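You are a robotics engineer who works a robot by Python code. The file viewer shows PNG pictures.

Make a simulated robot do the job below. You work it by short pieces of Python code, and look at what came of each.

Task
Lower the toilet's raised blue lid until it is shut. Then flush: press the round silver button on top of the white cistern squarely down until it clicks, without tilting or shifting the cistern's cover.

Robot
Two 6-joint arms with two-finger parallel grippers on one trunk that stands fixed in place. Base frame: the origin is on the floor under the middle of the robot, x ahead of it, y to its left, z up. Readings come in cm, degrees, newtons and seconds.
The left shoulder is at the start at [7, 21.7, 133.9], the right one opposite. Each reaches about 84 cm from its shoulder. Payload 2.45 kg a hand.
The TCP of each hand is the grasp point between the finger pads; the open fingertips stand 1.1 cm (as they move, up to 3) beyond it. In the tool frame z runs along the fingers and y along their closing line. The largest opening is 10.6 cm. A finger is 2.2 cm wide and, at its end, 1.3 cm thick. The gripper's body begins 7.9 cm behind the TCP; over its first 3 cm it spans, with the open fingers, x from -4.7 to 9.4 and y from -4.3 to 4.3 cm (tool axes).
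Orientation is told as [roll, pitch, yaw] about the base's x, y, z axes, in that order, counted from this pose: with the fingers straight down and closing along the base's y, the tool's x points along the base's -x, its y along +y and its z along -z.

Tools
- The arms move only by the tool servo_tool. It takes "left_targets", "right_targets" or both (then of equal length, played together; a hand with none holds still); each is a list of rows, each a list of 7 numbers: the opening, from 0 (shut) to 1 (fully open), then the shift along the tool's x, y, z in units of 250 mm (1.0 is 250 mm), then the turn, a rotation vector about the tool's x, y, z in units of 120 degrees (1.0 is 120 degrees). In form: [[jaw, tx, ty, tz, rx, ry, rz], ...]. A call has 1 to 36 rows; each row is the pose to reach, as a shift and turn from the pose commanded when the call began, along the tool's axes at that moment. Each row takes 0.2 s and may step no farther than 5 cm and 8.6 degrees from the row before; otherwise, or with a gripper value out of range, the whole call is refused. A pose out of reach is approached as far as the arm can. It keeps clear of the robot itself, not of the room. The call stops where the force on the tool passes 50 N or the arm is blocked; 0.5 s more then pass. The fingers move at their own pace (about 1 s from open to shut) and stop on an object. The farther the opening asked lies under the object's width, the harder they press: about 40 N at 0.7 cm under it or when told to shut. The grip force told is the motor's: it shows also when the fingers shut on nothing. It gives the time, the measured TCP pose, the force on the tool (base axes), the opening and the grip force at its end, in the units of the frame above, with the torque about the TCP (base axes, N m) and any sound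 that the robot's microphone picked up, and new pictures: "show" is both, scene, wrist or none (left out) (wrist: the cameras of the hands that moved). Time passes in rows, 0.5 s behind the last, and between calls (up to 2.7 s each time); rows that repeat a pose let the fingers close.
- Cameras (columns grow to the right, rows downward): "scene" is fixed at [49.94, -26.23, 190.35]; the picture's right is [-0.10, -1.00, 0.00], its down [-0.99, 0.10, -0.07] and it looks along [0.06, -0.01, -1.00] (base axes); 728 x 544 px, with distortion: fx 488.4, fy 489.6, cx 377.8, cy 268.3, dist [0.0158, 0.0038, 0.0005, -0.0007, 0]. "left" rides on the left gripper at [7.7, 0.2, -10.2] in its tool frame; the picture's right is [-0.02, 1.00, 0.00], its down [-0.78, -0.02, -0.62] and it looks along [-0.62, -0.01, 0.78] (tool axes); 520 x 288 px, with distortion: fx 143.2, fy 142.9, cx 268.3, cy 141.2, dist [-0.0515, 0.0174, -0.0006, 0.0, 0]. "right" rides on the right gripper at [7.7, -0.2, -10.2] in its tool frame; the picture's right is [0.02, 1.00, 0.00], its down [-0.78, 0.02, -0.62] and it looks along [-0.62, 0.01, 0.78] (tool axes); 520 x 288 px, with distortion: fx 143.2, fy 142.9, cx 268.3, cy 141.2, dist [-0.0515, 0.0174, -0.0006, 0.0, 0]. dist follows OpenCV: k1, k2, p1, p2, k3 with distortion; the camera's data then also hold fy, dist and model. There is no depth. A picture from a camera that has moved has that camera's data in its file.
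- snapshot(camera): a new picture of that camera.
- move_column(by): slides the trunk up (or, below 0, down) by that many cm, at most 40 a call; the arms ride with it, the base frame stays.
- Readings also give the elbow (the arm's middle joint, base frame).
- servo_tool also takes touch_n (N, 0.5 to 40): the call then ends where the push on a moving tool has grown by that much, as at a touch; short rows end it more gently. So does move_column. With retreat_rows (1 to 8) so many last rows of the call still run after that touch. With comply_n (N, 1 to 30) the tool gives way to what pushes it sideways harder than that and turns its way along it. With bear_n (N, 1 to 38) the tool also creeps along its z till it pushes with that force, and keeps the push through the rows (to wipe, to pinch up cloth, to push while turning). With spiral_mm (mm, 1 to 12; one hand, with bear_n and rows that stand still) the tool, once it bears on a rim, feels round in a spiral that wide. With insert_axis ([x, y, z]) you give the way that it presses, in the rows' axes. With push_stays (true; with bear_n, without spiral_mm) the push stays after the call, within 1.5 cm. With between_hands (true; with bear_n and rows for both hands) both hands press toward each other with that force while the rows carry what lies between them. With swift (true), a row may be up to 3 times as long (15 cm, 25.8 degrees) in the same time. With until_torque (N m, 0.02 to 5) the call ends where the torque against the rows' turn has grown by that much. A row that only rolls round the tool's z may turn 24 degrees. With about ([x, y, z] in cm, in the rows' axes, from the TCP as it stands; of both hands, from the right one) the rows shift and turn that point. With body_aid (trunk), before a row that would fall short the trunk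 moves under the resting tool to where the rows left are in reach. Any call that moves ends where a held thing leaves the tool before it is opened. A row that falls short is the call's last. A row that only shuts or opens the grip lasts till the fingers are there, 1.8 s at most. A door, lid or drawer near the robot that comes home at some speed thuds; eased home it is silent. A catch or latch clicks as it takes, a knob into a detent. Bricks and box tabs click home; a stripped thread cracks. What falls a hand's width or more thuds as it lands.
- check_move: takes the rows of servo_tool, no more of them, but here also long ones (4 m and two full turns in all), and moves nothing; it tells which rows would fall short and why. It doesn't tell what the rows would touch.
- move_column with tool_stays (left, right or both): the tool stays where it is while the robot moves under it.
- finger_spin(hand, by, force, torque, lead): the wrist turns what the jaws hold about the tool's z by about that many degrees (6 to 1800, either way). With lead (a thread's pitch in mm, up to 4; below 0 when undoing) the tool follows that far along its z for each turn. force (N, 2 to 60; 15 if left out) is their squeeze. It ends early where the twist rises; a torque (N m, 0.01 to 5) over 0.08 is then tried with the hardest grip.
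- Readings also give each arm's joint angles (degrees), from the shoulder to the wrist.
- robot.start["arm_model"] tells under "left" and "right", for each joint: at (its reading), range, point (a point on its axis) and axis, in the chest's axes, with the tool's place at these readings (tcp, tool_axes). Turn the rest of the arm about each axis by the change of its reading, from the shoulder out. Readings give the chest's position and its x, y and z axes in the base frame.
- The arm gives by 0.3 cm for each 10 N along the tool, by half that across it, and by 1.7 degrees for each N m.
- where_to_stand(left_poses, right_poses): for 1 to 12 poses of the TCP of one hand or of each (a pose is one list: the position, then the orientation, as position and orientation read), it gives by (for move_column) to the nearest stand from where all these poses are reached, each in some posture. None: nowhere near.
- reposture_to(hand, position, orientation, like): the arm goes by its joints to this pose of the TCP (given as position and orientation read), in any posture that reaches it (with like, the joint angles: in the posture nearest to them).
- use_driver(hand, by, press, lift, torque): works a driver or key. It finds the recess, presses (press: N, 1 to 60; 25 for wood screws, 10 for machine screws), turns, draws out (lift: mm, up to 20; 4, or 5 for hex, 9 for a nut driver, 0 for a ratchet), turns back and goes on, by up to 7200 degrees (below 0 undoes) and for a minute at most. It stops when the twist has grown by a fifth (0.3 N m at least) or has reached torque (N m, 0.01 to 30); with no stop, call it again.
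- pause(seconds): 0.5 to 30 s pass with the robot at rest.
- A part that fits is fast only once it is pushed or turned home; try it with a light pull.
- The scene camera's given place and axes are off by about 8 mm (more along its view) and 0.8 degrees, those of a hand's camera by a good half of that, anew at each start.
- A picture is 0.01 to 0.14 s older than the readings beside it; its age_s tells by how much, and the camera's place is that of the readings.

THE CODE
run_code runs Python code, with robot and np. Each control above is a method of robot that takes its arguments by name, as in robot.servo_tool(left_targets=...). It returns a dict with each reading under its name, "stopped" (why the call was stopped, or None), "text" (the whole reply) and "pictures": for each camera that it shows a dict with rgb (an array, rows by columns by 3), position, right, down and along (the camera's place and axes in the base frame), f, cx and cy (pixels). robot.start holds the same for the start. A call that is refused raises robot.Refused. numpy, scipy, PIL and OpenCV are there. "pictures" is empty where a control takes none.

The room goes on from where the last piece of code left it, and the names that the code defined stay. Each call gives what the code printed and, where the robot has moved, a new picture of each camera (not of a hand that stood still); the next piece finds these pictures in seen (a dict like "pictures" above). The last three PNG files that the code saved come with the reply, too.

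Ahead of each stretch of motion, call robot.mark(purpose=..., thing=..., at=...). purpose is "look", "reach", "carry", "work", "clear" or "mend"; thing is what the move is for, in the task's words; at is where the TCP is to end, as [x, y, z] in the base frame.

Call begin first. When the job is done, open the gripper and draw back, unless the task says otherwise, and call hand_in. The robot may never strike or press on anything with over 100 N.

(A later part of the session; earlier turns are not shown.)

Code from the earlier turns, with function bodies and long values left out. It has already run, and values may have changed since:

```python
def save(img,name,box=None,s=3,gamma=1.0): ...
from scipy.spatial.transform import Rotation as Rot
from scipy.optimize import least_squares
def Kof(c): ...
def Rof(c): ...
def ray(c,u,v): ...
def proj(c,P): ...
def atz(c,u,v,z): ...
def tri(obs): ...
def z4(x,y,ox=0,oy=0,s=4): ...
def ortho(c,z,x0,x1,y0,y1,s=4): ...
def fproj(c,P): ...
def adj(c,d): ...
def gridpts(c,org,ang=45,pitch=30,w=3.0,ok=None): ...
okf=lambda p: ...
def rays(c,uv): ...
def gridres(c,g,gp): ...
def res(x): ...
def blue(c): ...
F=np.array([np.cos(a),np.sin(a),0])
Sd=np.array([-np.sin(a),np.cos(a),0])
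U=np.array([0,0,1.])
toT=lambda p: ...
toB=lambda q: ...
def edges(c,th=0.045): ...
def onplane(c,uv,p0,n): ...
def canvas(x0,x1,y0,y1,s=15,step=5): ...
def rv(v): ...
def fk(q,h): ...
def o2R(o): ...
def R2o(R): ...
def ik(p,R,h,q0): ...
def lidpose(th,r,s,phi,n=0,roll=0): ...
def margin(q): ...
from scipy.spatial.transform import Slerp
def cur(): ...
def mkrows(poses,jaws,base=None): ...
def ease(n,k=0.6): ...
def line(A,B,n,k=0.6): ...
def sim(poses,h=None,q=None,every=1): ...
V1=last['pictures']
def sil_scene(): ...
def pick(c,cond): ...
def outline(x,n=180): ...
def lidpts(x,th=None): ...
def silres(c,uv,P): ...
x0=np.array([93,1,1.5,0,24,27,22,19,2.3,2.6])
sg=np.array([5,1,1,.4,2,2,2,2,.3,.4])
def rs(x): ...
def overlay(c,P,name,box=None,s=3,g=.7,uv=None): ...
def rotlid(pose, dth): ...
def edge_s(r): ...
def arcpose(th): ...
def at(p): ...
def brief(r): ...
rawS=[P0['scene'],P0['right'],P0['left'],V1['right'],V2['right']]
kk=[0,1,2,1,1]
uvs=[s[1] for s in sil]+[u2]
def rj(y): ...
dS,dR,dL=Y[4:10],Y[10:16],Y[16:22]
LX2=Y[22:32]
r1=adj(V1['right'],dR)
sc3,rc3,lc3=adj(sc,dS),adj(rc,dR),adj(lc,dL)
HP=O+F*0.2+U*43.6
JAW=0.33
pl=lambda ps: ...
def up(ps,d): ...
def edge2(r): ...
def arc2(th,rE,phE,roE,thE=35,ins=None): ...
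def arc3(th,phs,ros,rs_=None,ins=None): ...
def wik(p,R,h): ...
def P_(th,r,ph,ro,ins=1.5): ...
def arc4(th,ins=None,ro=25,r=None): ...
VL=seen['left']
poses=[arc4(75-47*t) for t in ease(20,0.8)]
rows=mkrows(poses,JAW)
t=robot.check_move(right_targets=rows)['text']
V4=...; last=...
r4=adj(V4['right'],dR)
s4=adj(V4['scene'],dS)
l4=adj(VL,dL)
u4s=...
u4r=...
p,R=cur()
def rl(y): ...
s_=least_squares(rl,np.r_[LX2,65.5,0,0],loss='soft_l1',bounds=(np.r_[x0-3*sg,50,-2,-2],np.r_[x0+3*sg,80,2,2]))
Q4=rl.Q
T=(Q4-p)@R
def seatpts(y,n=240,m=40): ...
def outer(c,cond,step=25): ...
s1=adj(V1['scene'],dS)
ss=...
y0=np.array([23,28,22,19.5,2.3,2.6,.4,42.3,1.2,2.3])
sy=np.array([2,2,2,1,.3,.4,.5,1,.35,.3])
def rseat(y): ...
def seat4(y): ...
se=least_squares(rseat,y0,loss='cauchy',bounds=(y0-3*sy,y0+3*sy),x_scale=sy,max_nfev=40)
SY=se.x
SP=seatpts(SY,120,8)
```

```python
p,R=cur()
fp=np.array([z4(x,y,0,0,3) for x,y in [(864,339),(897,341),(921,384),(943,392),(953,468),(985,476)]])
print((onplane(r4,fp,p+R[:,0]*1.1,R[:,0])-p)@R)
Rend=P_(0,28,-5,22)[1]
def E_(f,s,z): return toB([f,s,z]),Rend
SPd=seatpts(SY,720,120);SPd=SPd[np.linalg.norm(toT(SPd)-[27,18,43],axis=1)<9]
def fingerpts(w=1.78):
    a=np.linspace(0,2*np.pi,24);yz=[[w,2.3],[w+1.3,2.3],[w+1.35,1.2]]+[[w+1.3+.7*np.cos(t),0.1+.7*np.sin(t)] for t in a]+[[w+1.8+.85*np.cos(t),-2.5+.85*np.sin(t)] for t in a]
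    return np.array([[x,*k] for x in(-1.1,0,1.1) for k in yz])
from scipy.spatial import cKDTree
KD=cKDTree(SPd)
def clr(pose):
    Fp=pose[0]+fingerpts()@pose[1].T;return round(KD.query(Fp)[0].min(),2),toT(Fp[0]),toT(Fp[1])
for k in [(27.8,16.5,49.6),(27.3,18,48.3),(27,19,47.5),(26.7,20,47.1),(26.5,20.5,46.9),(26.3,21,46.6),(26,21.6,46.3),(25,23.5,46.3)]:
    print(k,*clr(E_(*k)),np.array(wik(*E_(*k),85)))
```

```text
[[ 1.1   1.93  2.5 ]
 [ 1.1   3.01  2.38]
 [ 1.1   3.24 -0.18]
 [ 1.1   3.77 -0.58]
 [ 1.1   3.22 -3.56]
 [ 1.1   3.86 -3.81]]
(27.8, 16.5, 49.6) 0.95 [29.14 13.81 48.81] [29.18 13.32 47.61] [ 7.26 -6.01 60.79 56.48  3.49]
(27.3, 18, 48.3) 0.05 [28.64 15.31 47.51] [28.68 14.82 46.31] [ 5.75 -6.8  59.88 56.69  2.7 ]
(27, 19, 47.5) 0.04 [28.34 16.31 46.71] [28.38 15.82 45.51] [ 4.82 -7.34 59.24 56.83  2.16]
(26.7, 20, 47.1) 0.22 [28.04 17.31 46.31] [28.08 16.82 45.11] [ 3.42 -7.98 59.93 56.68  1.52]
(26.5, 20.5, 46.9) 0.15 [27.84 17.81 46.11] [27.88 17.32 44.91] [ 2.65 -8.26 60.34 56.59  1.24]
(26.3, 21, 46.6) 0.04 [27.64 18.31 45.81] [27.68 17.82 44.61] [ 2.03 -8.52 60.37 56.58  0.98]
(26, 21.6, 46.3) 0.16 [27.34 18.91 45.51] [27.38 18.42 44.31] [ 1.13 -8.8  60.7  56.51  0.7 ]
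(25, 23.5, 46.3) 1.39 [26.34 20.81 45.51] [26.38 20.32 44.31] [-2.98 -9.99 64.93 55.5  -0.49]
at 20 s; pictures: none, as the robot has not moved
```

```python
def fingerpts(w=1.78):
    a=np.linspace(0,2*np.pi,24);yz=[[w,2.4],[w+1.3,2.4],[w+1.35,1.2]]+[[w+1.35+.62*np.cos(t),-0.2+.62*np.sin(t)] for t in a]+[[w+1.4+.75*np.cos(t),-3.5+.75*np.sin(t)] for t in a]
    return np.array([[x,*k] for x in(0,-1.1,1.1) for k in yz])
Rend=P_(0,28,-7,20)[1]
for k in [(27.8,16.8,49.3),(27.3,18,48.3),(27,19,47.5),(26.7,20,47.1),(26.5,20.5,46.9),(26.3,21,46.6),(26,21.6,46.3),(25,23.5,46.8)]:
    e=E_(*k);print(k,*clr(e),np.array(wik(*e,88)),toT(e[0]+e[1]@[9.4,2,-7.9]))
A=arc4(28);B=E_(27.8,16.8,49.3)
poses=line(A,B,9,.9);poses=[(p+(F*.95+U*.3)*1.4*t*(1-t),R) for (p,R),t in zip(poses,ease(9,.9))]
print(robot.check_move(right_targets=mkrows(up(poses+[E_(27,19,47.5),E_(26,21.6,46.3),E_(25,23.5,46.8)],6),JAW))['text'])
```

```text
(27.8, 16.8, 49.3) 1.01 [28.15 13.96 48.45] [28.2  13.52 47.23] [ 8.63 -5.46 53.85 57.97  4.04] [17.65 22.34 44.72]
(27.3, 18, 48.3) 0.47 [27.65 15.16 47.45] [27.7  14.72 46.23] [ 7.42 -5.98 53.15 58.11  3.52] [17.15 23.54 43.72]
(27, 19, 47.5) 0.39 [27.35 16.16 46.65] [27.4  15.72 45.43] [ 6.68 -6.48 52.24 58.28  3.02] [16.85 24.54 42.92]
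(26.7, 20, 47.1) 0.19 [27.05 17.16 46.25] [27.1  16.72 45.03] [ 5.33 -7.07 52.9  58.15  2.43] [16.55 25.54 42.52]
(26.5, 20.5, 46.9) 0.17 [26.85 17.66 46.05] [26.9  17.22 44.83] [ 4.58 -7.33 53.3  58.08  2.17] [16.35 26.04 42.32]
(26.3, 21, 46.6) 0.13 [26.65 18.16 45.75] [26.7  17.72 44.53] [ 4.03 -7.56 53.24 58.09  1.94] [16.15 26.54 42.02]
(26, 21.6, 46.3) 0.4 [26.35 18.76 45.45] [26.4  18.32 44.23] [ 3.17 -7.82 53.53 58.03  1.68] [15.85 27.14 41.72]
(25, 23.5, 46.8) 1.74 [25.35 20.66 45.95] [25.4  20.22 44.73] [-1.88 -9.05 60.09 56.64  0.45] [14.85 29.04 42.22]
every row is in reach
at 20 s; pictures: scene
```

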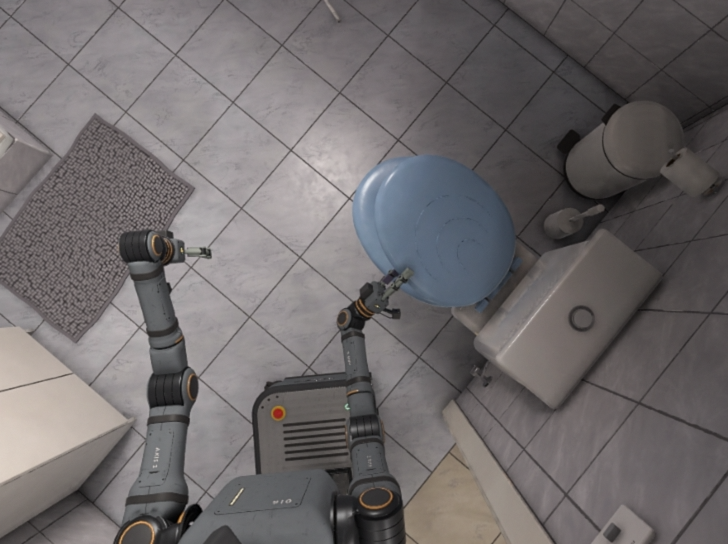

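```python
robot.mark(purpose='work',thing="toilet's blue lid",at=at(B[0]))
last=robot.move_column(by=-6,tool_stays='right');brief(last)
poses=line(cur(),B,9,.9);poses=[(p+(F*.95+U*.3)*1.4*t*(1-t),R) for (p,R),t in zip(poses,ease(9,.9))]
rows=mkrows(poses,JAW)
t=robot.check_move(right_targets=rows)['text'];print(t)
if t.startswith('every'):
    last=robot.servo_tool(right_targets=rows,show='both')
    brief(last); V5=last['pictures']; L5=last
    r5=adj(V5['right'],dR);s5=adj(V5['scene'],dS);p,R=cur();print(clr((p,R)))
    ft=clr((p,R))[1];th=np.degrees(np.arctan2(ft[2]-43.6,ft[0])-np.arcsin(.5/28.5));print(th)
    Q5=(Q4-HP)@rv(Sd*np.radians(27.67-th)).T+HP
    overlay(r5,[Q5[:180],Q5[180:],seatpts(SY,120,8),p+fingerpts()[-51:]@R.T],'a.png',(180,0,480,240),4);overlay(s5,[Q5[:180]],'b.png',(330,130,610,410),4)
```

```text
t 21.2 stopped None tcpT [24.37 16.15 57.32] ori [-117.2, -27.9, 51.6] F(T) [ 4.81 -0.3  -3.1 ] tq [0.05, 0.1, 0.16] w 3.57 2.5 q [5.2, -6.7, 0.0, 71.9, -131.7, -64.6, 59.7] h 87.83 elbT [ 3.96 56.49 58.99]
[]
every row is in reach
t 23.3 stopped None tcpT [27.52 16.65 49.4 ] ori [-110.5, 0.0, 51.3] F(T) [ 0.06 -3.47 -5.1 ] tq [0.13, 0.09, 0.02] w 3.57 2.7 q [8.3, -5.3, 0.0, 55.1, -140.7, -62.4, 47.5] h 87.83 elbT [ 4.77 55.02 58.9 ]
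[]
(np.float64(1.05), array([27.83, 13.8 , 48.57]), array([27.87, 13.35, 47.36]))
9.128168547731164
at 23 s; pictures: scene, right, left, a.png, b.png
```

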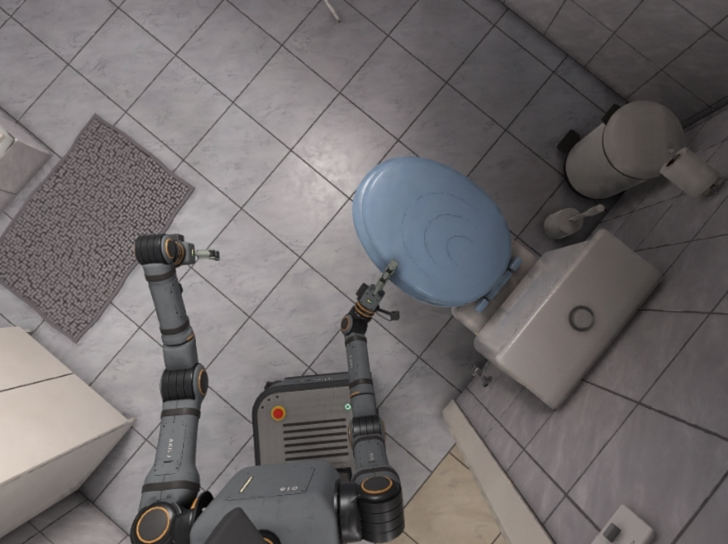

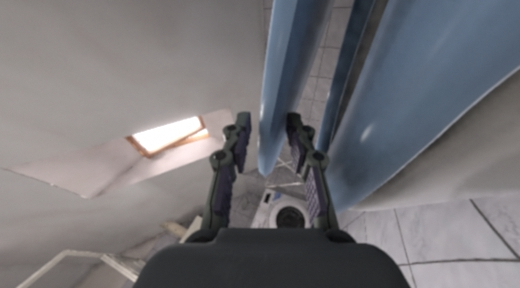

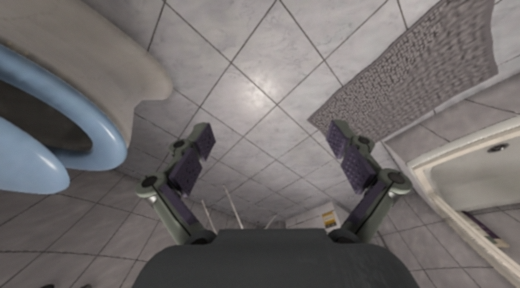

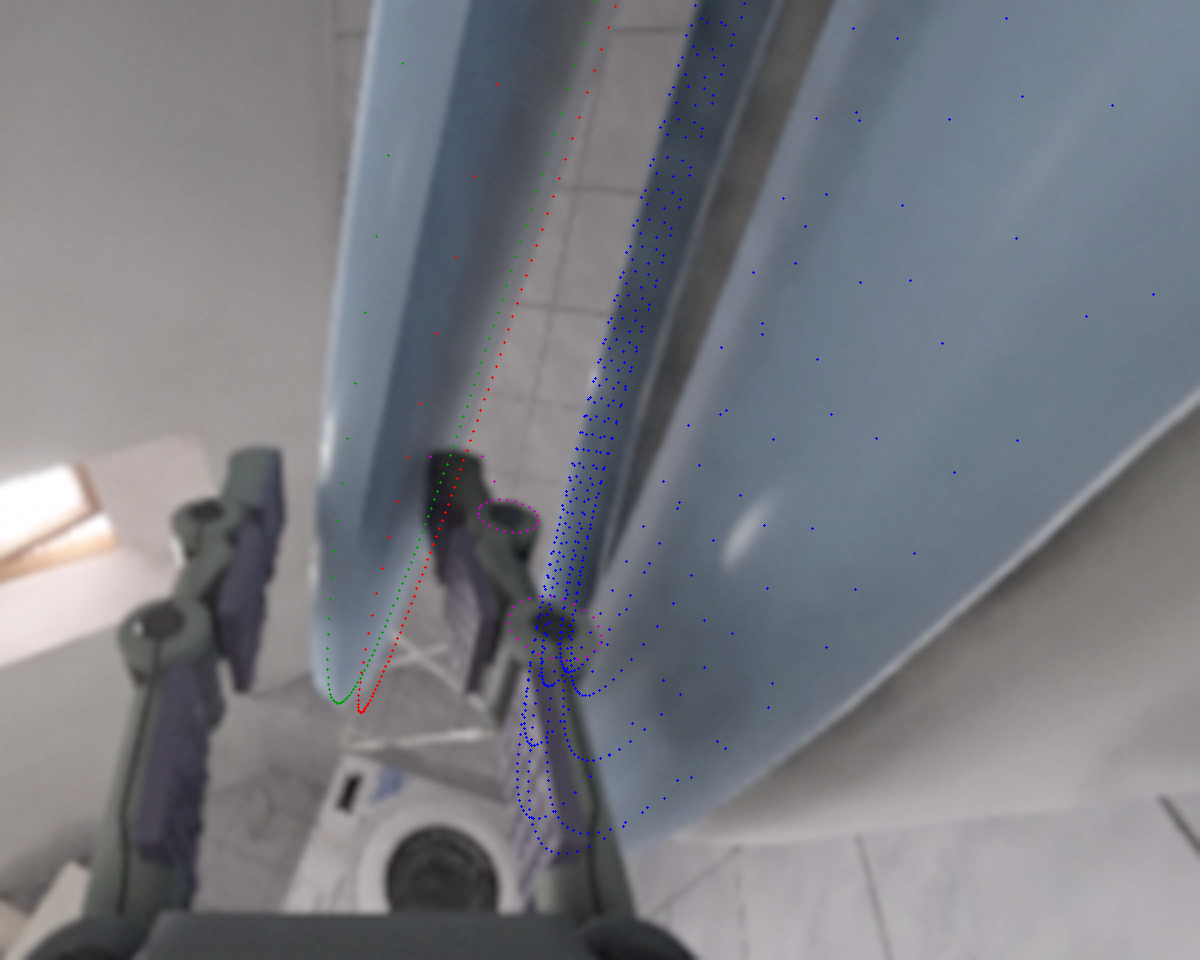

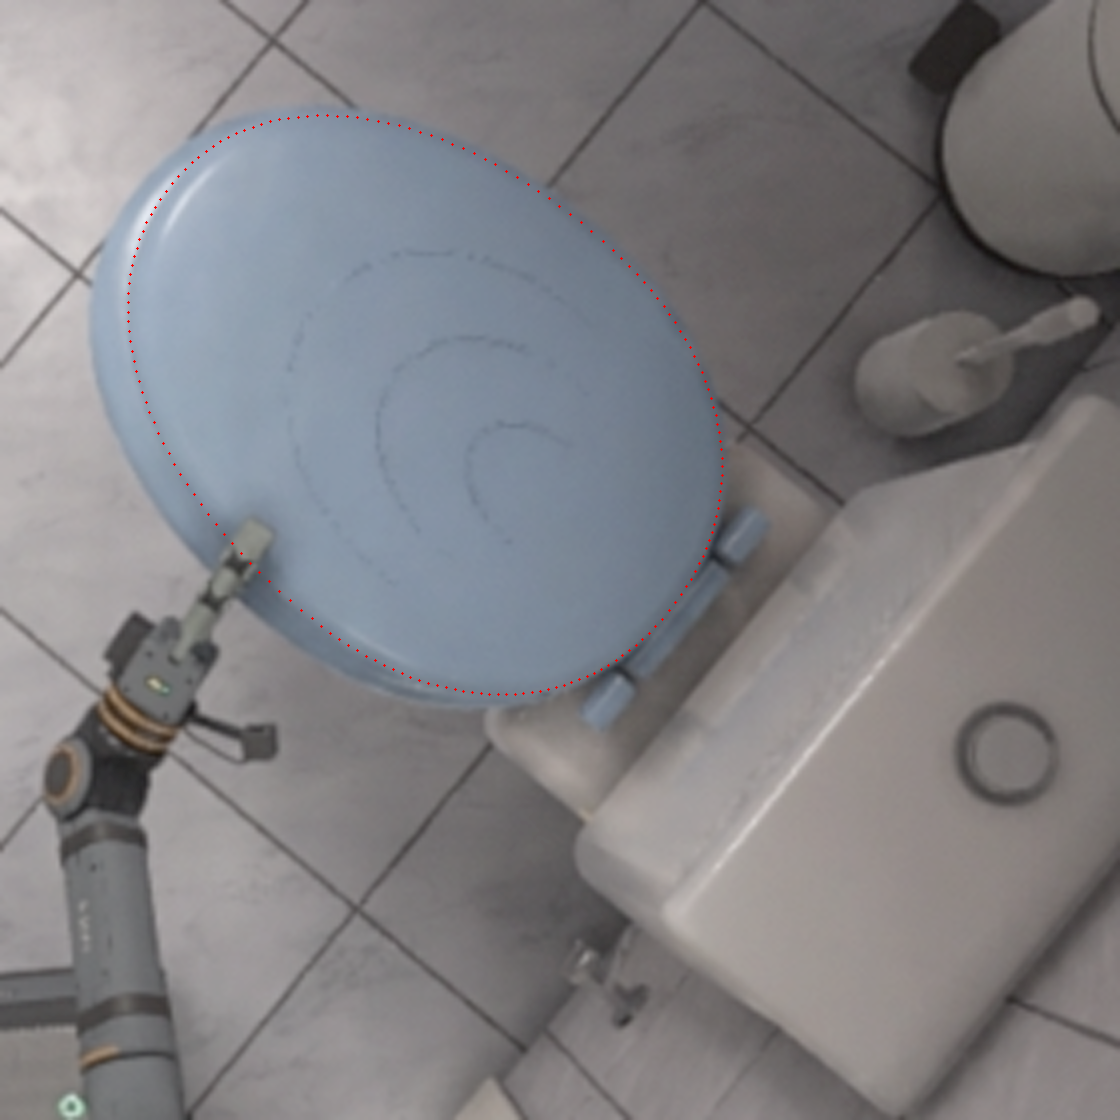

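```python
WP=np.array([toT(cur()[0]),(27.3,18,48.4),(27,19,47.6),(26.7,20,47.15),(26.5,20.5,46.92),(26.3,21,46.62),(26,21.6,46.3),(25.6,22.3,46.3)])
ssq=np.r_[16.9,17.35,17.85,18.35,18.85,19.3,19.65,19.9,np.arange(20.1,21.45,.15),21.7,22.0,22.3]
poses=[E_(np.interp(s,WP[:,1],WP[:,0]),s,np.interp(s,WP[:,1],WP[:,2])) for s in ssq]
rows=mkrows(poses,JAW)
t=robot.check_move(right_targets=rows)['text'];print(t,len(rows))
if t.startswith('every'):
    robot.mark(purpose='work',thing="toilet's blue lid",at=at(poses[-1][0]))
    last=robot.servo_tool(right_targets=rows,touch_n=12,show='both')
    brief(last); V6=last['pictures']; L6=last
    r6=adj(V6['right'],dR);s6=adj(V6['scene'],dS);p,R=cur();print(clr((p,R)))
    Q6=(Q4-HP)@rv(Sd*np.radians(27.67)).T+HP
    overlay(r6,[Q6[:180],Q6[180:]],'a.png',(180,0,480,240),4);overlay(s6,[Q6[:180]],'b.png',(330,130,610,410),4)
    l6=adj(robot.snapshot(camera='left')['pictures']['left'],dL);overlay(l6,[Q6[:180],Q6[180:]],'c.png',(0,20,200,220),5)
```

```text
every row is in reach 20
t 27.9 stopped None tcpT [25.68 22.26 46.46] ori [-110.4, -0.1, 52.3] F(T) [-0.78  0.21 -0.1 ] tq [-0.01, 0.0, -0.02] w 3.49 0.0 q [0.9, -8.1, 0.0, 57.1, -145.4, -66.4, 50.9] h 87.87 elbT [ 2.97 59.15 58.48]
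['heard: thud']
(np.float64(0.98), array([26.04, 19.41, 45.63]), array([26.1 , 18.96, 44.41]))
at 28 s; pictures: scene, right, a.png, b.png, c.png
```

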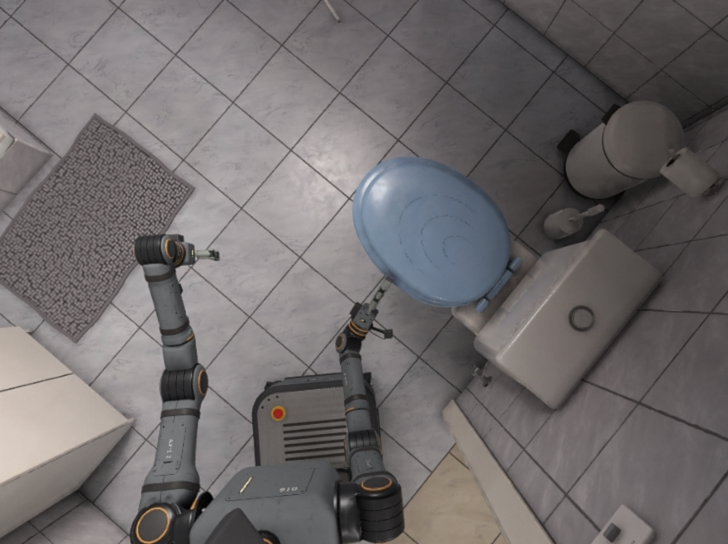

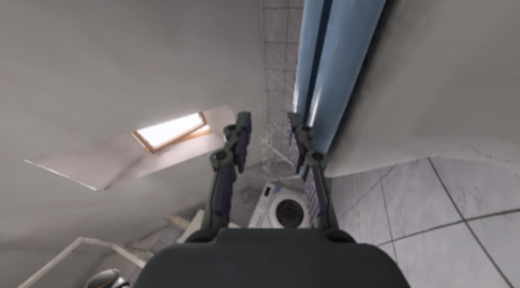

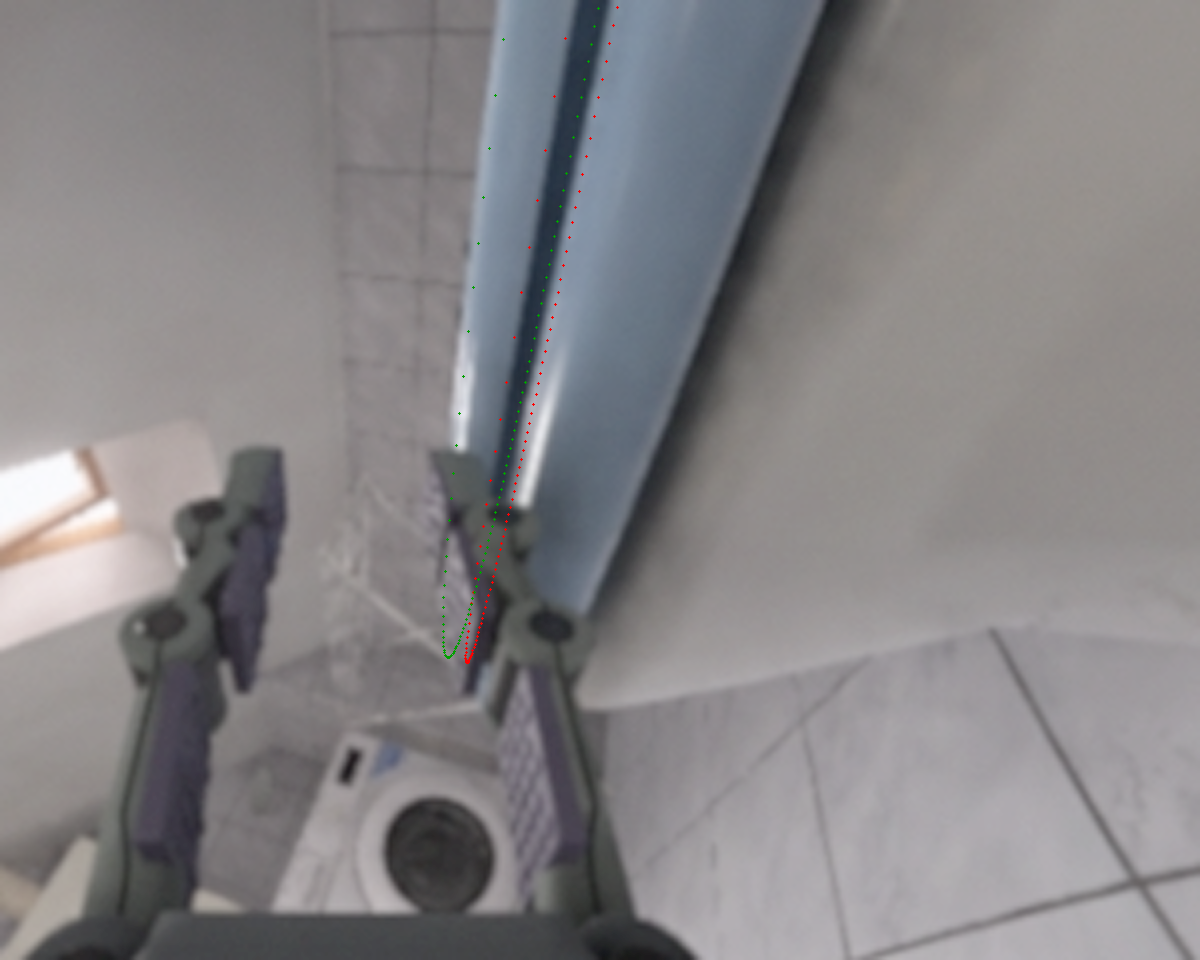

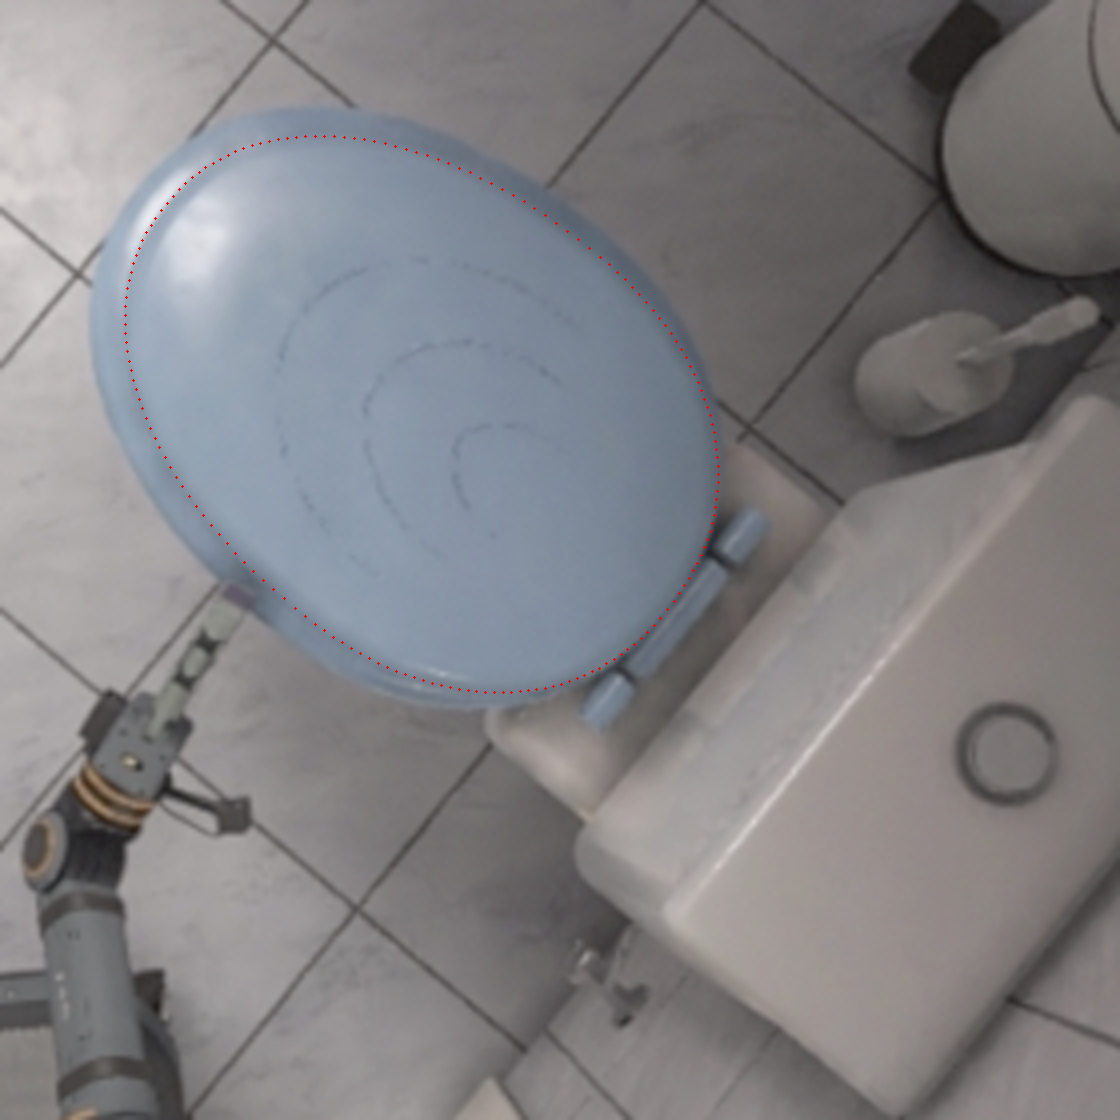

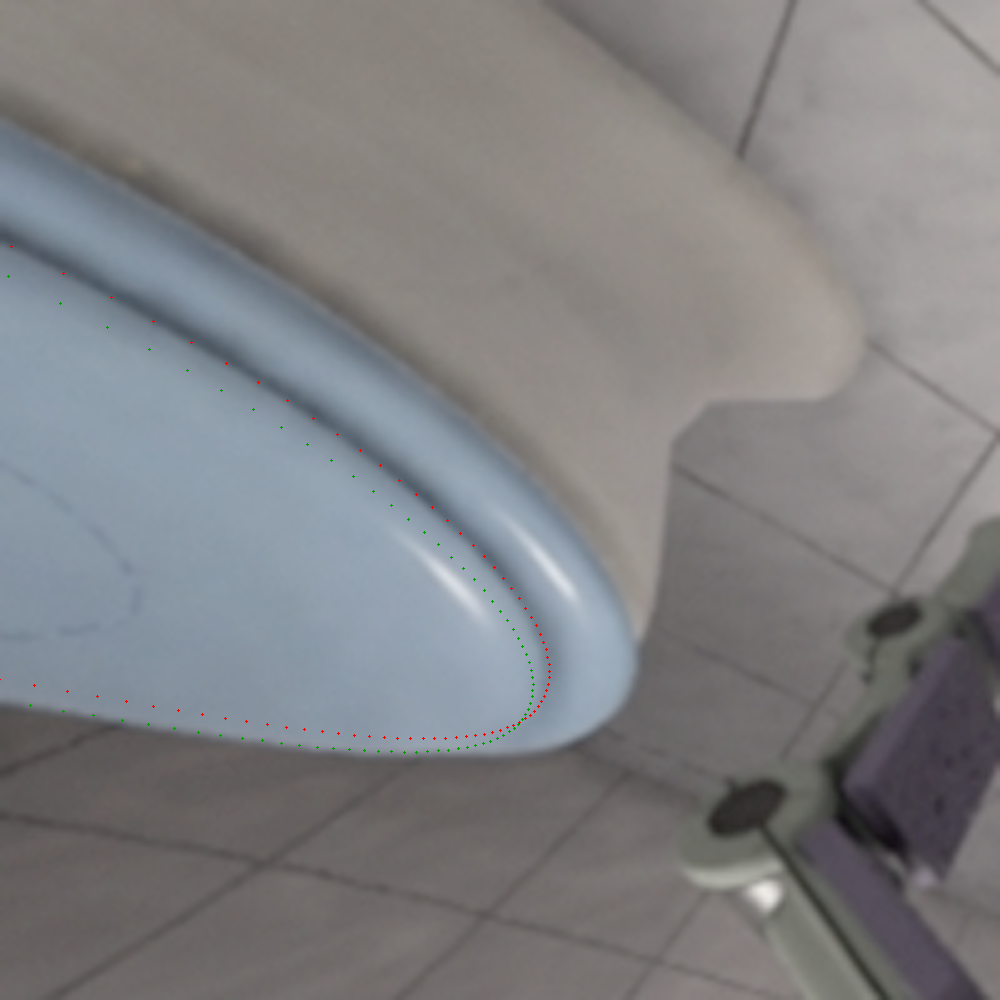

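```python
BT=np.array([-13.43,0.36,78.8])
Rb=np.array([Sd,np.cross(-U,Sd),-U]).T;print(R2o(Rb))
def way(A,n=20):
    c=[toT(A[0]),np.array([25,12,88.]),np.array([5,1,92.]),BT+[0,0,7.5]]
    sl=Slerp([0,1],Rot.from_matrix([A[1],Rb]))
    return [(toB((1-t)**3*c[0]+3*t*(1-t)**2*c[1]+3*t*t*(1-t)*c[2]+t**3*c[3]),sl(min(1,t)).as_matrix()) for t in ease(n,.7)]
for dh in (18,24):
    A=up([cur()],dh)[0];w=way(A)
    sim(w+[(toB(BT+[0,0,z]),Rb) for z in (1,)],h=87.9+dh,every=2)
    print(robot.check_move(right_targets=mkrows(up(w+[(toB(BT+[0,0,z]),Rb) for z in (4,0)],-dh),0))['text'])
```

```text
[  0.     0.   -44.82]
0 106 [  -0.   -9.    0.   62. -142.  -63.   48.] 0.0 tcp [26. 22. 66.] elb [ 3. 59. 77.] wr [24. 42. 59.]
2 106 [  -3.  -11.    0.   77. -129.  -55.   37.] 0.0 tcp [25. 20. 70.] elb [ 3. 61. 77.] wr [25. 41. 65.]
4 106 [  -1.  -11.    0.   92. -105.  -52.   17.] 0.0 tcp [23. 17. 76.] elb [ 3. 61. 77.] wr [26. 38. 74.]
6 106 [  5.  -6.   0. 103. -77. -63.  -3.] 0.0 tcp [20. 13. 81.] elb [ 4. 57. 77.] wr [26. 34. 84.]
8 106 [ 15.   8.   0. 108. -50. -86. -10.] 0.0 tcp [16.  9. 85.] elb [ 2. 48. 78.] wr [23. 28. 93.]
10 106 [  24.   30.    0.  106.  -19. -106.   -0.] 0.0 tcp [10.  6. 87.] elb [-4. 38. 84.] wr [ 17.  21. 101.]
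12 106 [  27.   51.    0.   97.   15. -111.   14.] 0.0 tcp [ 3.  3. 89.] elb [-11.  34.  91.] wr [ 10.  14. 106.]
14 106 [  29.   63.    0.   84.   38. -108.   18.] 0.0 tcp [-3.  2. 88.] elb [-15.  33.  96.] wr [  2.   8. 109.]
16 106 [  33.   68.    0.   69.   48. -107.   15.] 0.0 tcp [-9.  1. 88.] elb [-16.  33.  98.] wr [ -6.   4. 109.]
18 106 [  41.   67.    0.   54.   46. -109.    8.] 0.0 tcp [-12.   0.  87.] elb [-15.  32.  99.] wr [-12.   1. 108.]
20 106 [  35.   65.    0.   48.   50. -101.    7.] 0.0 tcp [-13.   0.  80.] elb [-15.  32.  97.] wr [-13.   0. 102.]
right hand would fall short: row 3, 4, 5, 6, 7, 8, 9, 10, 11 (row 3: the arm would meet the robot's body; short by 1.2 cm and 2.0 degrees; another posture of the arm reaches the last pose; with body_aid the robot looks for a place from which the rows are in reach)
0 112 [   0.   -9.    0.   61. -142.  -64.   49.] 0.0 tcp [26. 22. 72.] elb [ 3. 59. 83.] wr [24. 42. 65.]
2 112 [  -1.  -10.    0.   73. -130.  -57.   40.] 0.0 tcp [25. 20. 75.] elb [ 3. 60. 83.] wr [25. 41. 70.]
4 112 [  -1.  -10.    0.   86. -108.  -54.   23.] 0.0 tcp [23. 17. 79.] elb [ 3. 60. 83.] wr [26. 38. 77.]
6 112 [  4.  -6.   0.  97. -80. -62.   4.] 0.0 tcp [20. 13. 83.] elb [ 3. 57. 83.] wr [26. 34. 86.]
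8 112 [ 11.   8.   0. 103. -51. -81.  -3.] 0.0 tcp [16.  9. 86.] elb [ 1. 49. 84.] wr [23. 28. 94.]
10 112 [  18.   28.    0.  103.  -20. -100.    4.] 0.0 tcp [10.  6. 88.] elb [-5. 41. 88.] wr [ 17.  21. 101.]
12 112 [  20.   49.    0.   96.   14. -104.   18.] 0.0 tcp [ 3.  3. 89.] elb [-12.  36.  95.] wr [ 10.  14. 106.]
14 112 [  20.   63.    0.   84.   40. -100.   22.] 0.0 tcp [-3.  2. 88.] elb [-16.  34. 100.] wr [  2.   8. 109.]
16 112 [ 23.  67.   0.  69.  51. -99.  17.] 0.0 tcp [-9.  1. 88.] elb [-17.  34. 103.] wr [ -6.   4. 109.]
18 112 [  31.   66.    0.   54.   51. -101.   10.] 0.0 tcp [-12.   0.  87.] elb [-16.  33. 103.] wr [-12.   1. 108.]
20 112 [ 32.  62.   0.  43.  49. -94.   5.] 0.0 tcp [-13.   0.  80.] elb [-14.  33. 101.] wr [-13.   0. 102.]
right hand would fall short: row 4, 5, 6, 7 (row 4: the arm would meet the robot's body; short by 2.0 cm and 5.0 degrees; another posture of the arm reaches the last pose; with body_aid the robot looks for a place from which the rows are in reach)
at 28 s; pictures: scene
```

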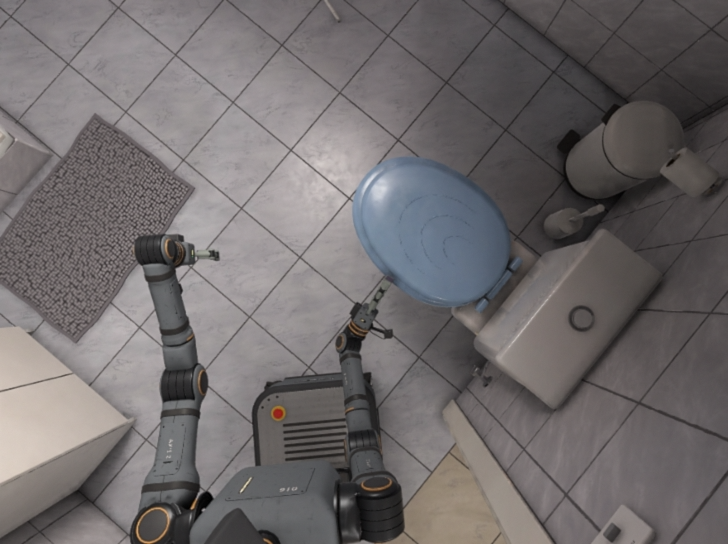

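```python
print('wall foot',toT(atz(sc3,*z4(108,792,440,190),0)),toT(atz(sc3,*z4(640,130,440,190),0)))
# wall tile crossing seen by scene and hand camera
b,e=tri([(s1,*z4(902,820,340,130,3)),(r1,*z4(578,462,0,0,3))]);print('tile',toT(b),e)
b,e=tri([(s1,*z4(679,1095,340,130,3)),(r1,*z4(80,658,0,0,3))]);print('tile',toT(b),e)
b,e=tri([(s1,*z4(848,1125,340,130,3)),(r1,*z4(392,781,0,0,3))]);print('switch corner',toT(b),e)
def elbow_min_f(q,h):
    pts=fk(q,h)[2];ax=np.cross(pts[3]-pts[1],pts[5]-pts[3]);ax/=np.linalg.norm(ax);c=abs(ax@F)
    return toT(pts[3])[0]-(4.3*np.sqrt(1-c*c)+4.8*c)
for h in (98,102,106,110,113,116,118):
    for z in (5.5,2.5,0.5):
        pp=toB(BT+[0,0,z]);q,e=ik(pp,Rb,h,[35,65,0,48,50,-101,7]);print(h,z,q.round(),round(e,2),toT(fk(q,h)[2][3]),round(elbow_min_f(q,h),1),round(wik(pp,Rb,h)[3],1))
```

```text
wall foot [-22.4   31.41   0.  ] [-22.38 -50.75   0.  ]
tile [-22.45  10.66 101.59] [array([-0.01, -0.42]), array([-0.32,  0.09])]
tile [-22.23  31.22 101.42] [array([ 0.46, -0.65]), array([-3.27,  1.32])]
switch corner [-21.47  26.14 116.19] [array([ 0.32, -0.64]), array([-0.78,  0.6 ])]
98 5.5 [  55.   65.    0.   49.   37. -115.    3.] 0.75 [-13.27  30.77  93.27] -19.7 59.5
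98 2.5 [  51.   65.    0.   48.   38. -113.    3.] 0.0 [-13.32  30.95  92.41] -19.7 59.1
98 0.5 [  46.   66.    0.   48.   42. -111.    5.] 0.0 [-13.94  31.36  91.7 ] -20.4 59.0
102 5.5 [  49.   65.    0.   48.   40. -112.    4.] 0.0 [-13.65  31.16  96.04] -20.1 59.1
102 2.5 [  42.   66.    0.   49.   45. -108.    6.] 0.0 [-14.41  31.73  95.07] -20.9 58.9
102 0.5 [  39.   66.    0.   49.   47. -105.    6.] 0.0 [-14.72  32.04  94.46] -21.1 58.9
106 5.5 [  40.   66.    0.   49.   46. -107.    6.] 0.0 [-14.58  31.89  98.76] -21.0 58.9
106 2.5 [  36.   66.    0.   48.   49. -103.    7.] 0.0 [-14.85  32.29  97.85] -21.3 59.0
106 0.5 [  34.   65.    0.   48.   50. -100.    7.] 0.0 [-14.83  32.48  97.23] -21.2 59.1
110 5.5 [  35.   65.    0.   48.   49. -101.    7.] 0.0 [-14.86  32.39 101.54] -21.3 59.1
110 2.5 [ 33.  64.   0.  46.  50. -98.   6.] 0.0 [-14.65  32.62 100.59] -21.0 59.3
110 0.5 [ 32.  63.   0.  45.  49. -95.   6.] 0.0 [-14.31  32.7   99.95] -20.7 59.6
113 5.5 [ 33.  64.   0.  46.  50. -98.   6.] 0.0 [-14.65  32.62 103.59] -21.0 59.3
113 2.5 [ 32.  62.   0.  44.  49. -94.   5.] 0.0 [-14.08  32.72 102.64] -20.5 59.8
113 0.5 [ 32.  60.   0.  41.  48. -92.   4.] 0.0 [-13.51  32.72 102.06] -19.9 60.1
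116 5.5 [ 32.  62.   0.  44.  49. -94.   5.] 0.0 [-14.08  32.72 105.64] -20.5 59.8
116 2.5 [ 32.  59.   0.  40.  47. -90.   3.] 0.0 [-13.16  32.68 104.79] -19.6 60.3
116 0.5 [ 33.  58.   0.  36.  45. -88.   2.] 0.0 [-12.32  32.54 104.35] -18.8 60.8
118 5.5 [ 32.  60.   0.  41.  48. -92.   4.] 0.0 [-13.51  32.72 107.06] -19.9 60.1
118 2.5 [ 33.  58.   0.  36.  45. -88.   2.] 0.0 [-12.32  32.54 106.35] -18.8 60.8
118 0.5 [ 36.  56.   0.  31.  42. -85.  -0.] 0.0 [-11.23  32.25 106.13] -17.7 61.3
at 28 s; pictures: none, as the robot has not moved
```

```python
def way(A,n=20):
    c=[toT(A[0]-A[1][:,2]*21.7),np.array([32,17,94.]),np.array([10,-3,110.]),BT+[0,0,6+21.7]]
    sl=Slerp([0,1],Rot.from_matrix([A[1],Rb]));out=[]
    for t in ease(n,.75):
        R=sl(min(1,t)).as_matrix()
        out.append((toB((1-t)**3*c[0]+3*t*(1-t)**2*c[1]+3*t*t*(1-t)*c[2]+t**3*c[3])+R[:,2]*21.7,R))
    return out
dh=29;A=up([cur()],dh)[0];w=way(A,22);q=np.array(last['right_joint angles'])
for p,R in w:
    q,e=ik(p,R,87.9+dh,q);print(q.round(),round(e,1),'tip',toT(p+R[:,2]*2.6).round(1),'cam',toT(p+R@[9.4,0,-7.9]).round(),round(elbow_min_f(q,87.9+dh),1))
print(np.linalg.norm(np.diff([p for p,R in w],axis=0),axis=1).max())
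print(robot.check_move(right_targets=mkrows(up(w+[(toB(BT+[0,0,z]),Rb) for z in (4,0.5)],-dh),0))['text'])
```

```text
[   2.   -8.    0.   58. -142.  -64.   50.] 0.0 tip [25.8 18.4 77.1] cam [15. 27. 73.] -3.3
[   3.   -7.    0.   62. -137.  -61.   47.] 0.0 tip [25.5 16.2 78.1] cam [16. 26. 74.] -3.4
[   4.   -5.    0.   65. -129.  -58.   43.] 0.0 tip [24.9 13.5 79.4] cam [15. 23. 76.] -3.4
[   6.   -3.    0.   68. -119.  -55.   38.] 0.0 tip [24.  10.4 80.7] cam [15. 21. 77.] -3.3
[   9.   -1.    0.   71. -107.  -53.   31.] 0.0 tip [22.7  7.  82. ] cam [15. 18. 79.] -3.3
[ 12.   3.   0.  72. -93. -53.  24.] 0.0 tip [21.1  3.6 83.3] cam [14. 15. 80.] -3.4
[ 16.   7.   0.  73. -79. -55.  18.] 0.0 tip [19.1  0.4 84.3] cam [13. 13. 82.] -3.7
[ 20.  12.   0.  73. -65. -58.  13.] 0.0 tip [16.8 -2.5 85. ] cam [11. 10. 83.] -4.2
[ 23.  16.   0.  72. -52. -62.   9.] 0.0 tip [14.2 -5.1 85.6] cam [10.  8. 85.] -5.0
[ 27.  21.   0.  70. -40. -66.   7.] 0.0 tip [11.4 -7.  85.8] cam [ 8.  7. 86.] -5.9
[ 30.  26.   0.  68. -29. -70.   6.] 0.0 tip [ 8.4 -8.5 85.9] cam [ 6.  5. 87.] -7.0
[ 33.  31.   0.  65. -18. -73.   5.] 0.0 tip [ 5.4 -9.3 85.7] cam [ 4.  5. 88.] -8.3
[ 35.  36.   0.  62.  -9. -77.   5.] 0.0 tip [ 2.5 -9.5 85.5] cam [ 1.  4. 89.] -9.7
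[ 37.  40.   0.  59.   0. -80.   4.] 0.0 tip [-0.3 -9.1 85.1] cam [-1.  4. 90.] -11.1
[ 38.  44.   0.  56.   9. -82.   4.] 0.0 tip [-2.9 -8.4 84.6] cam [-3.  4. 91.] -12.6
[ 38.  48.   0.  53.  17. -85.   4.] 0.0 tip [-5.2 -7.2 84.2] cam [-5.  5. 91.] -14.0
[ 38.  51.   0.  50.  24. -87.   4.] 0.0 tip [-7.3 -5.8 83.7] cam [-7.  6. 92.] -15.4
[ 37.  54.   0.  48.  30. -89.   4.] 0.0 tip [-9.2 -4.3 83.3] cam [-9.  7. 92.] -16.8
[ 36.  57.   0.  46.  36. -91.   4.] 0.0 tip [-10.7  -2.9  82.9] cam [-10.   8.  92.] -18.0
[ 34.  59.   0.  45.  42. -92.   4.] 0.0 tip [-11.9  -1.5  82.6] cam [-12.   9.  92.] -19.0
[ 33.  60.   0.  44.  46. -93.   5.] 0.0 tip [-12.8  -0.4  82.4] cam [-13.   9.  93.] -19.8
[ 32.  62.   0.  43.  49. -94.   5.] 0.0 tip [-13.4   0.4  82.2] cam [-13.  10.  93.] -20.4
3.9661590090051986
every row is in reach
at 28 s; pictures: scene
```

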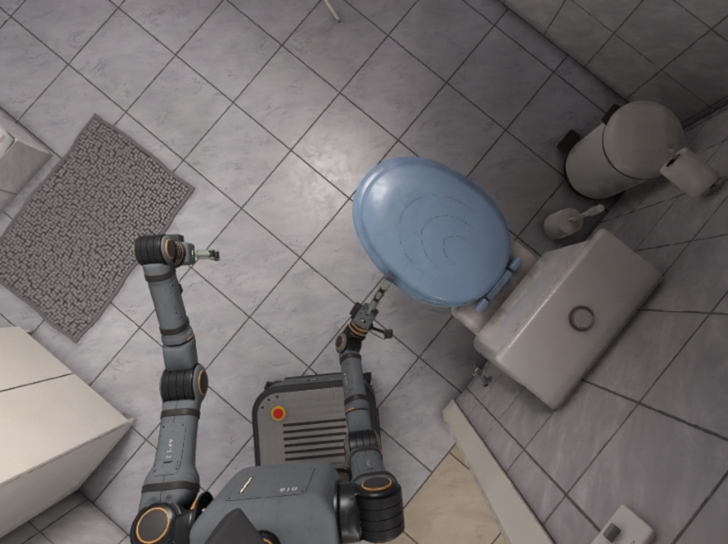

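```python
def way(A,n=20):
    c=[toT(A[0]-A[1][:,2]*21.7),np.array([30,18,97.]),np.array([10,0,111.]),BT+[1.5,0,6+21.7]]
    sl=Slerp([0,1],Rot.from_matrix([A[1],Rb]));out=[]
    for t in ease(n,.85):
        t=min(t,1);R=sl(1-(1-t)**1.55).as_matrix()
        out.append((toB((1-t)**3*c[0]+3*t*(1-t)**2*c[1]+3*t*t*(1-t)*c[2]+t**3*c[3])+R[:,2]*21.7,R))
    return out
w=way(A,22);q=np.array(last['right_joint angles']);ok=True
for p,R in w:
    q,e=ik(p,R,87.9+dh,q);tp=toT(p+R[:,2]*2.6);ef=elbow_min_f(q,87.9+dh)
    print(q.round(),tp.round(1),round(ef,1));ok&=e<.1 and ef>-20.4 and (tp[0]>2 or tp[2]>82)
ok&=max(Rot.from_matrix(a[1].T@b[1]).magnitude() for a,b in zip(w,w[1:]))<np.radians(8.5)
t=robot.check_move(right_targets=mkrows(up(w,-dh),0))['text'];print(t,ok)
if ok and t.startswith('every'):
    robot.mark(purpose='clear',thing="toilet's blue lid",at=at(A[0]))
    last=robot.move_column(by=dh);brief(last)
    w=way(cur(),22)
    robot.mark(purpose='reach',thing="round silver button",at=at(w[-1][0]))
    last=robot.servo_tool(right_targets=mkrows(w,0),show='both');brief(last)
    V7=last['pictures'];L7=last;r7=adj(V7['right'],dR);s7=adj(V7['scene'],dS)
    circ=lambda c,r:toB(np.array(c)+r*np.c_[np.cos(np.linspace(0,6.283,40)),np.sin(np.linspace(0,6.283,40)),np.zeros(40)])
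    overlay(r7,[circ(BT,2.1)],'a.png',(170,20,370,180),6);overlay(s7,[],'b.png',(420,210,728,544),3)
```

```text
[   1.   -8.    0.   58. -142.  -65.   50.] [25.6 18.7 76.8] -3.5
[   2.   -7.    0.   62. -136.  -61.   47.] [24.7 16.7 77.5] -3.7
[   2.   -6.    0.   67. -126.  -58.   43.] [23.6 14.1 78.3] -3.8
[   4.   -4.    0.   71. -113.  -56.   36.] [22.1 11.2 79.1] -4.0
[  6.  -1.   0.  75. -98. -56.  28.] [20.4  8.3 79.8] -4.2
[  9.   2.   0.  78. -81. -58.  21.] [18.5  5.5 80.3] -4.4
[ 13.   7.   0.  79. -65. -63.  15.] [16.4  3.1 80.6] -4.8
[ 16.  12.   0.  80. -50. -69.  12.] [14.4  1.2 80.8] -5.4
[ 20.  17.   0.  79. -37. -76.  10.] [12.3 -0.2 80.9] -6.3
[ 24.  23.   0.  78. -24. -82.  11.] [10.4 -1.1 81.1] -7.4
[ 27.  28.   0.  75. -12. -87.  12.] [ 8.4 -1.6 81.4] -8.6
[ 29.  33.   0.  72.  -1. -90.  13.] [ 6.4 -1.8 81.8] -10.0
[ 31.  38.   0.  69.   9. -93.  14.] [ 4.4 -1.8 82.2] -11.4
[ 33.  42.   0.  66.  18. -95.  15.] [ 2.4 -1.6 82.6] -12.8
[ 34.  46.   0.  62.  25. -96.  15.] [ 0.2 -1.3 82.9] -14.2
[ 34.  50.   0.  58.  31. -97.  14.] [-2.  -1.  83.1] -15.5
[ 34.  53.   0.  55.  37. -97.  13.] [-4.2 -0.6 83.1] -16.7
[ 34.  55.   0.  52.  41. -97.  12.] [-6.3 -0.3 83. ] -17.7
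[ 34.  57.   0.  50.  44. -96.  10.] [-8.2 -0.  82.8] -18.6
[ 33.  59.   0.  47.  46. -96.   9.] [-9.9  0.2 82.6] -19.2
[ 32.  60.   0.  46.  47. -95.   8.] [-11.2   0.3  82.4] -19.7
[ 32.  60.   0.  45.  48. -94.   7.] [-11.9   0.4  82.2] -19.9
every row is in reach False
at 28 s; pictures: scene
```

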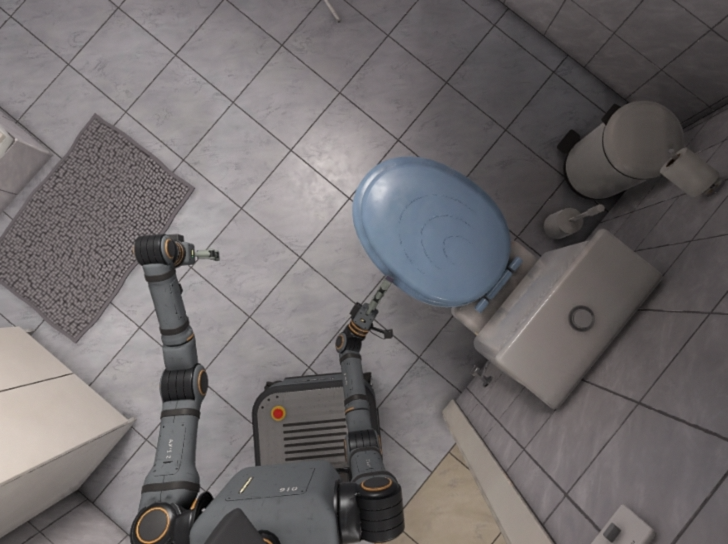

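```python
N=28;w=way(A,N)
mx=np.degrees(max(Rot.from_matrix(a[1].T@b[1]).magnitude() for a,b in zip(w,w[1:])));print(mx)
if mx<8.5:
    robot.mark(purpose='clear',thing="toilet's blue lid",at=at(A[0]))
    last=robot.move_column(by=dh);brief(last)
    w=way(cur(),N)
    robot.mark(purpose='reach',thing="round silver button",at=at(w[-1][0]))
    last=robot.servo_tool(right_targets=mkrows(w,0),show='both');brief(last)
    V7=last['pictures'];L7=last;r7=adj(V7['right'],dR);s7=adj(V7['scene'],dS)
    circ=lambda c,r:toB(np.array(c)+r*np.c_[np.cos(np.linspace(0,6.283,40)),np.sin(np.linspace(0,6.283,40)),np.zeros(40)])
    overlay(r7,[circ(BT,2.1)],'a.png',(170,20,370,180),6);overlay(s7,[],'b.png',(420,210,728,544),3)
```

```text
8.125878968035241
t 32.0 stopped None tcpT [25.68 22.11 75.32] ori [-110.3, 0.0, 52.2] F(T) [-0.56  0.43  0.9 ] tq [0.02, 0.01, 0.01] w 3.49 0.1 q [0.9, -8.1, 0.0, 57.1, -145.3, -66.3, 50.8] h 116.82 elbT [ 2.6  58.7  87.54]
[]
t 38.9 stopped None tcpT [-11.99   0.32  84.8 ] ori [0.1, -0.1, -44.6] F(T) [-0.57 -0.14  0.4 ] tq [-0.02, -0.01, 0.0] w 0.02 33.0 q [29.3, 61.8, 0.0, 47.8, 50.5, -94.6, 8.2] h 116.84 elbT [-14.4   33.23 106.12]
[]
at 39 s; pictures: scene, right, left, a.png, b.png
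```

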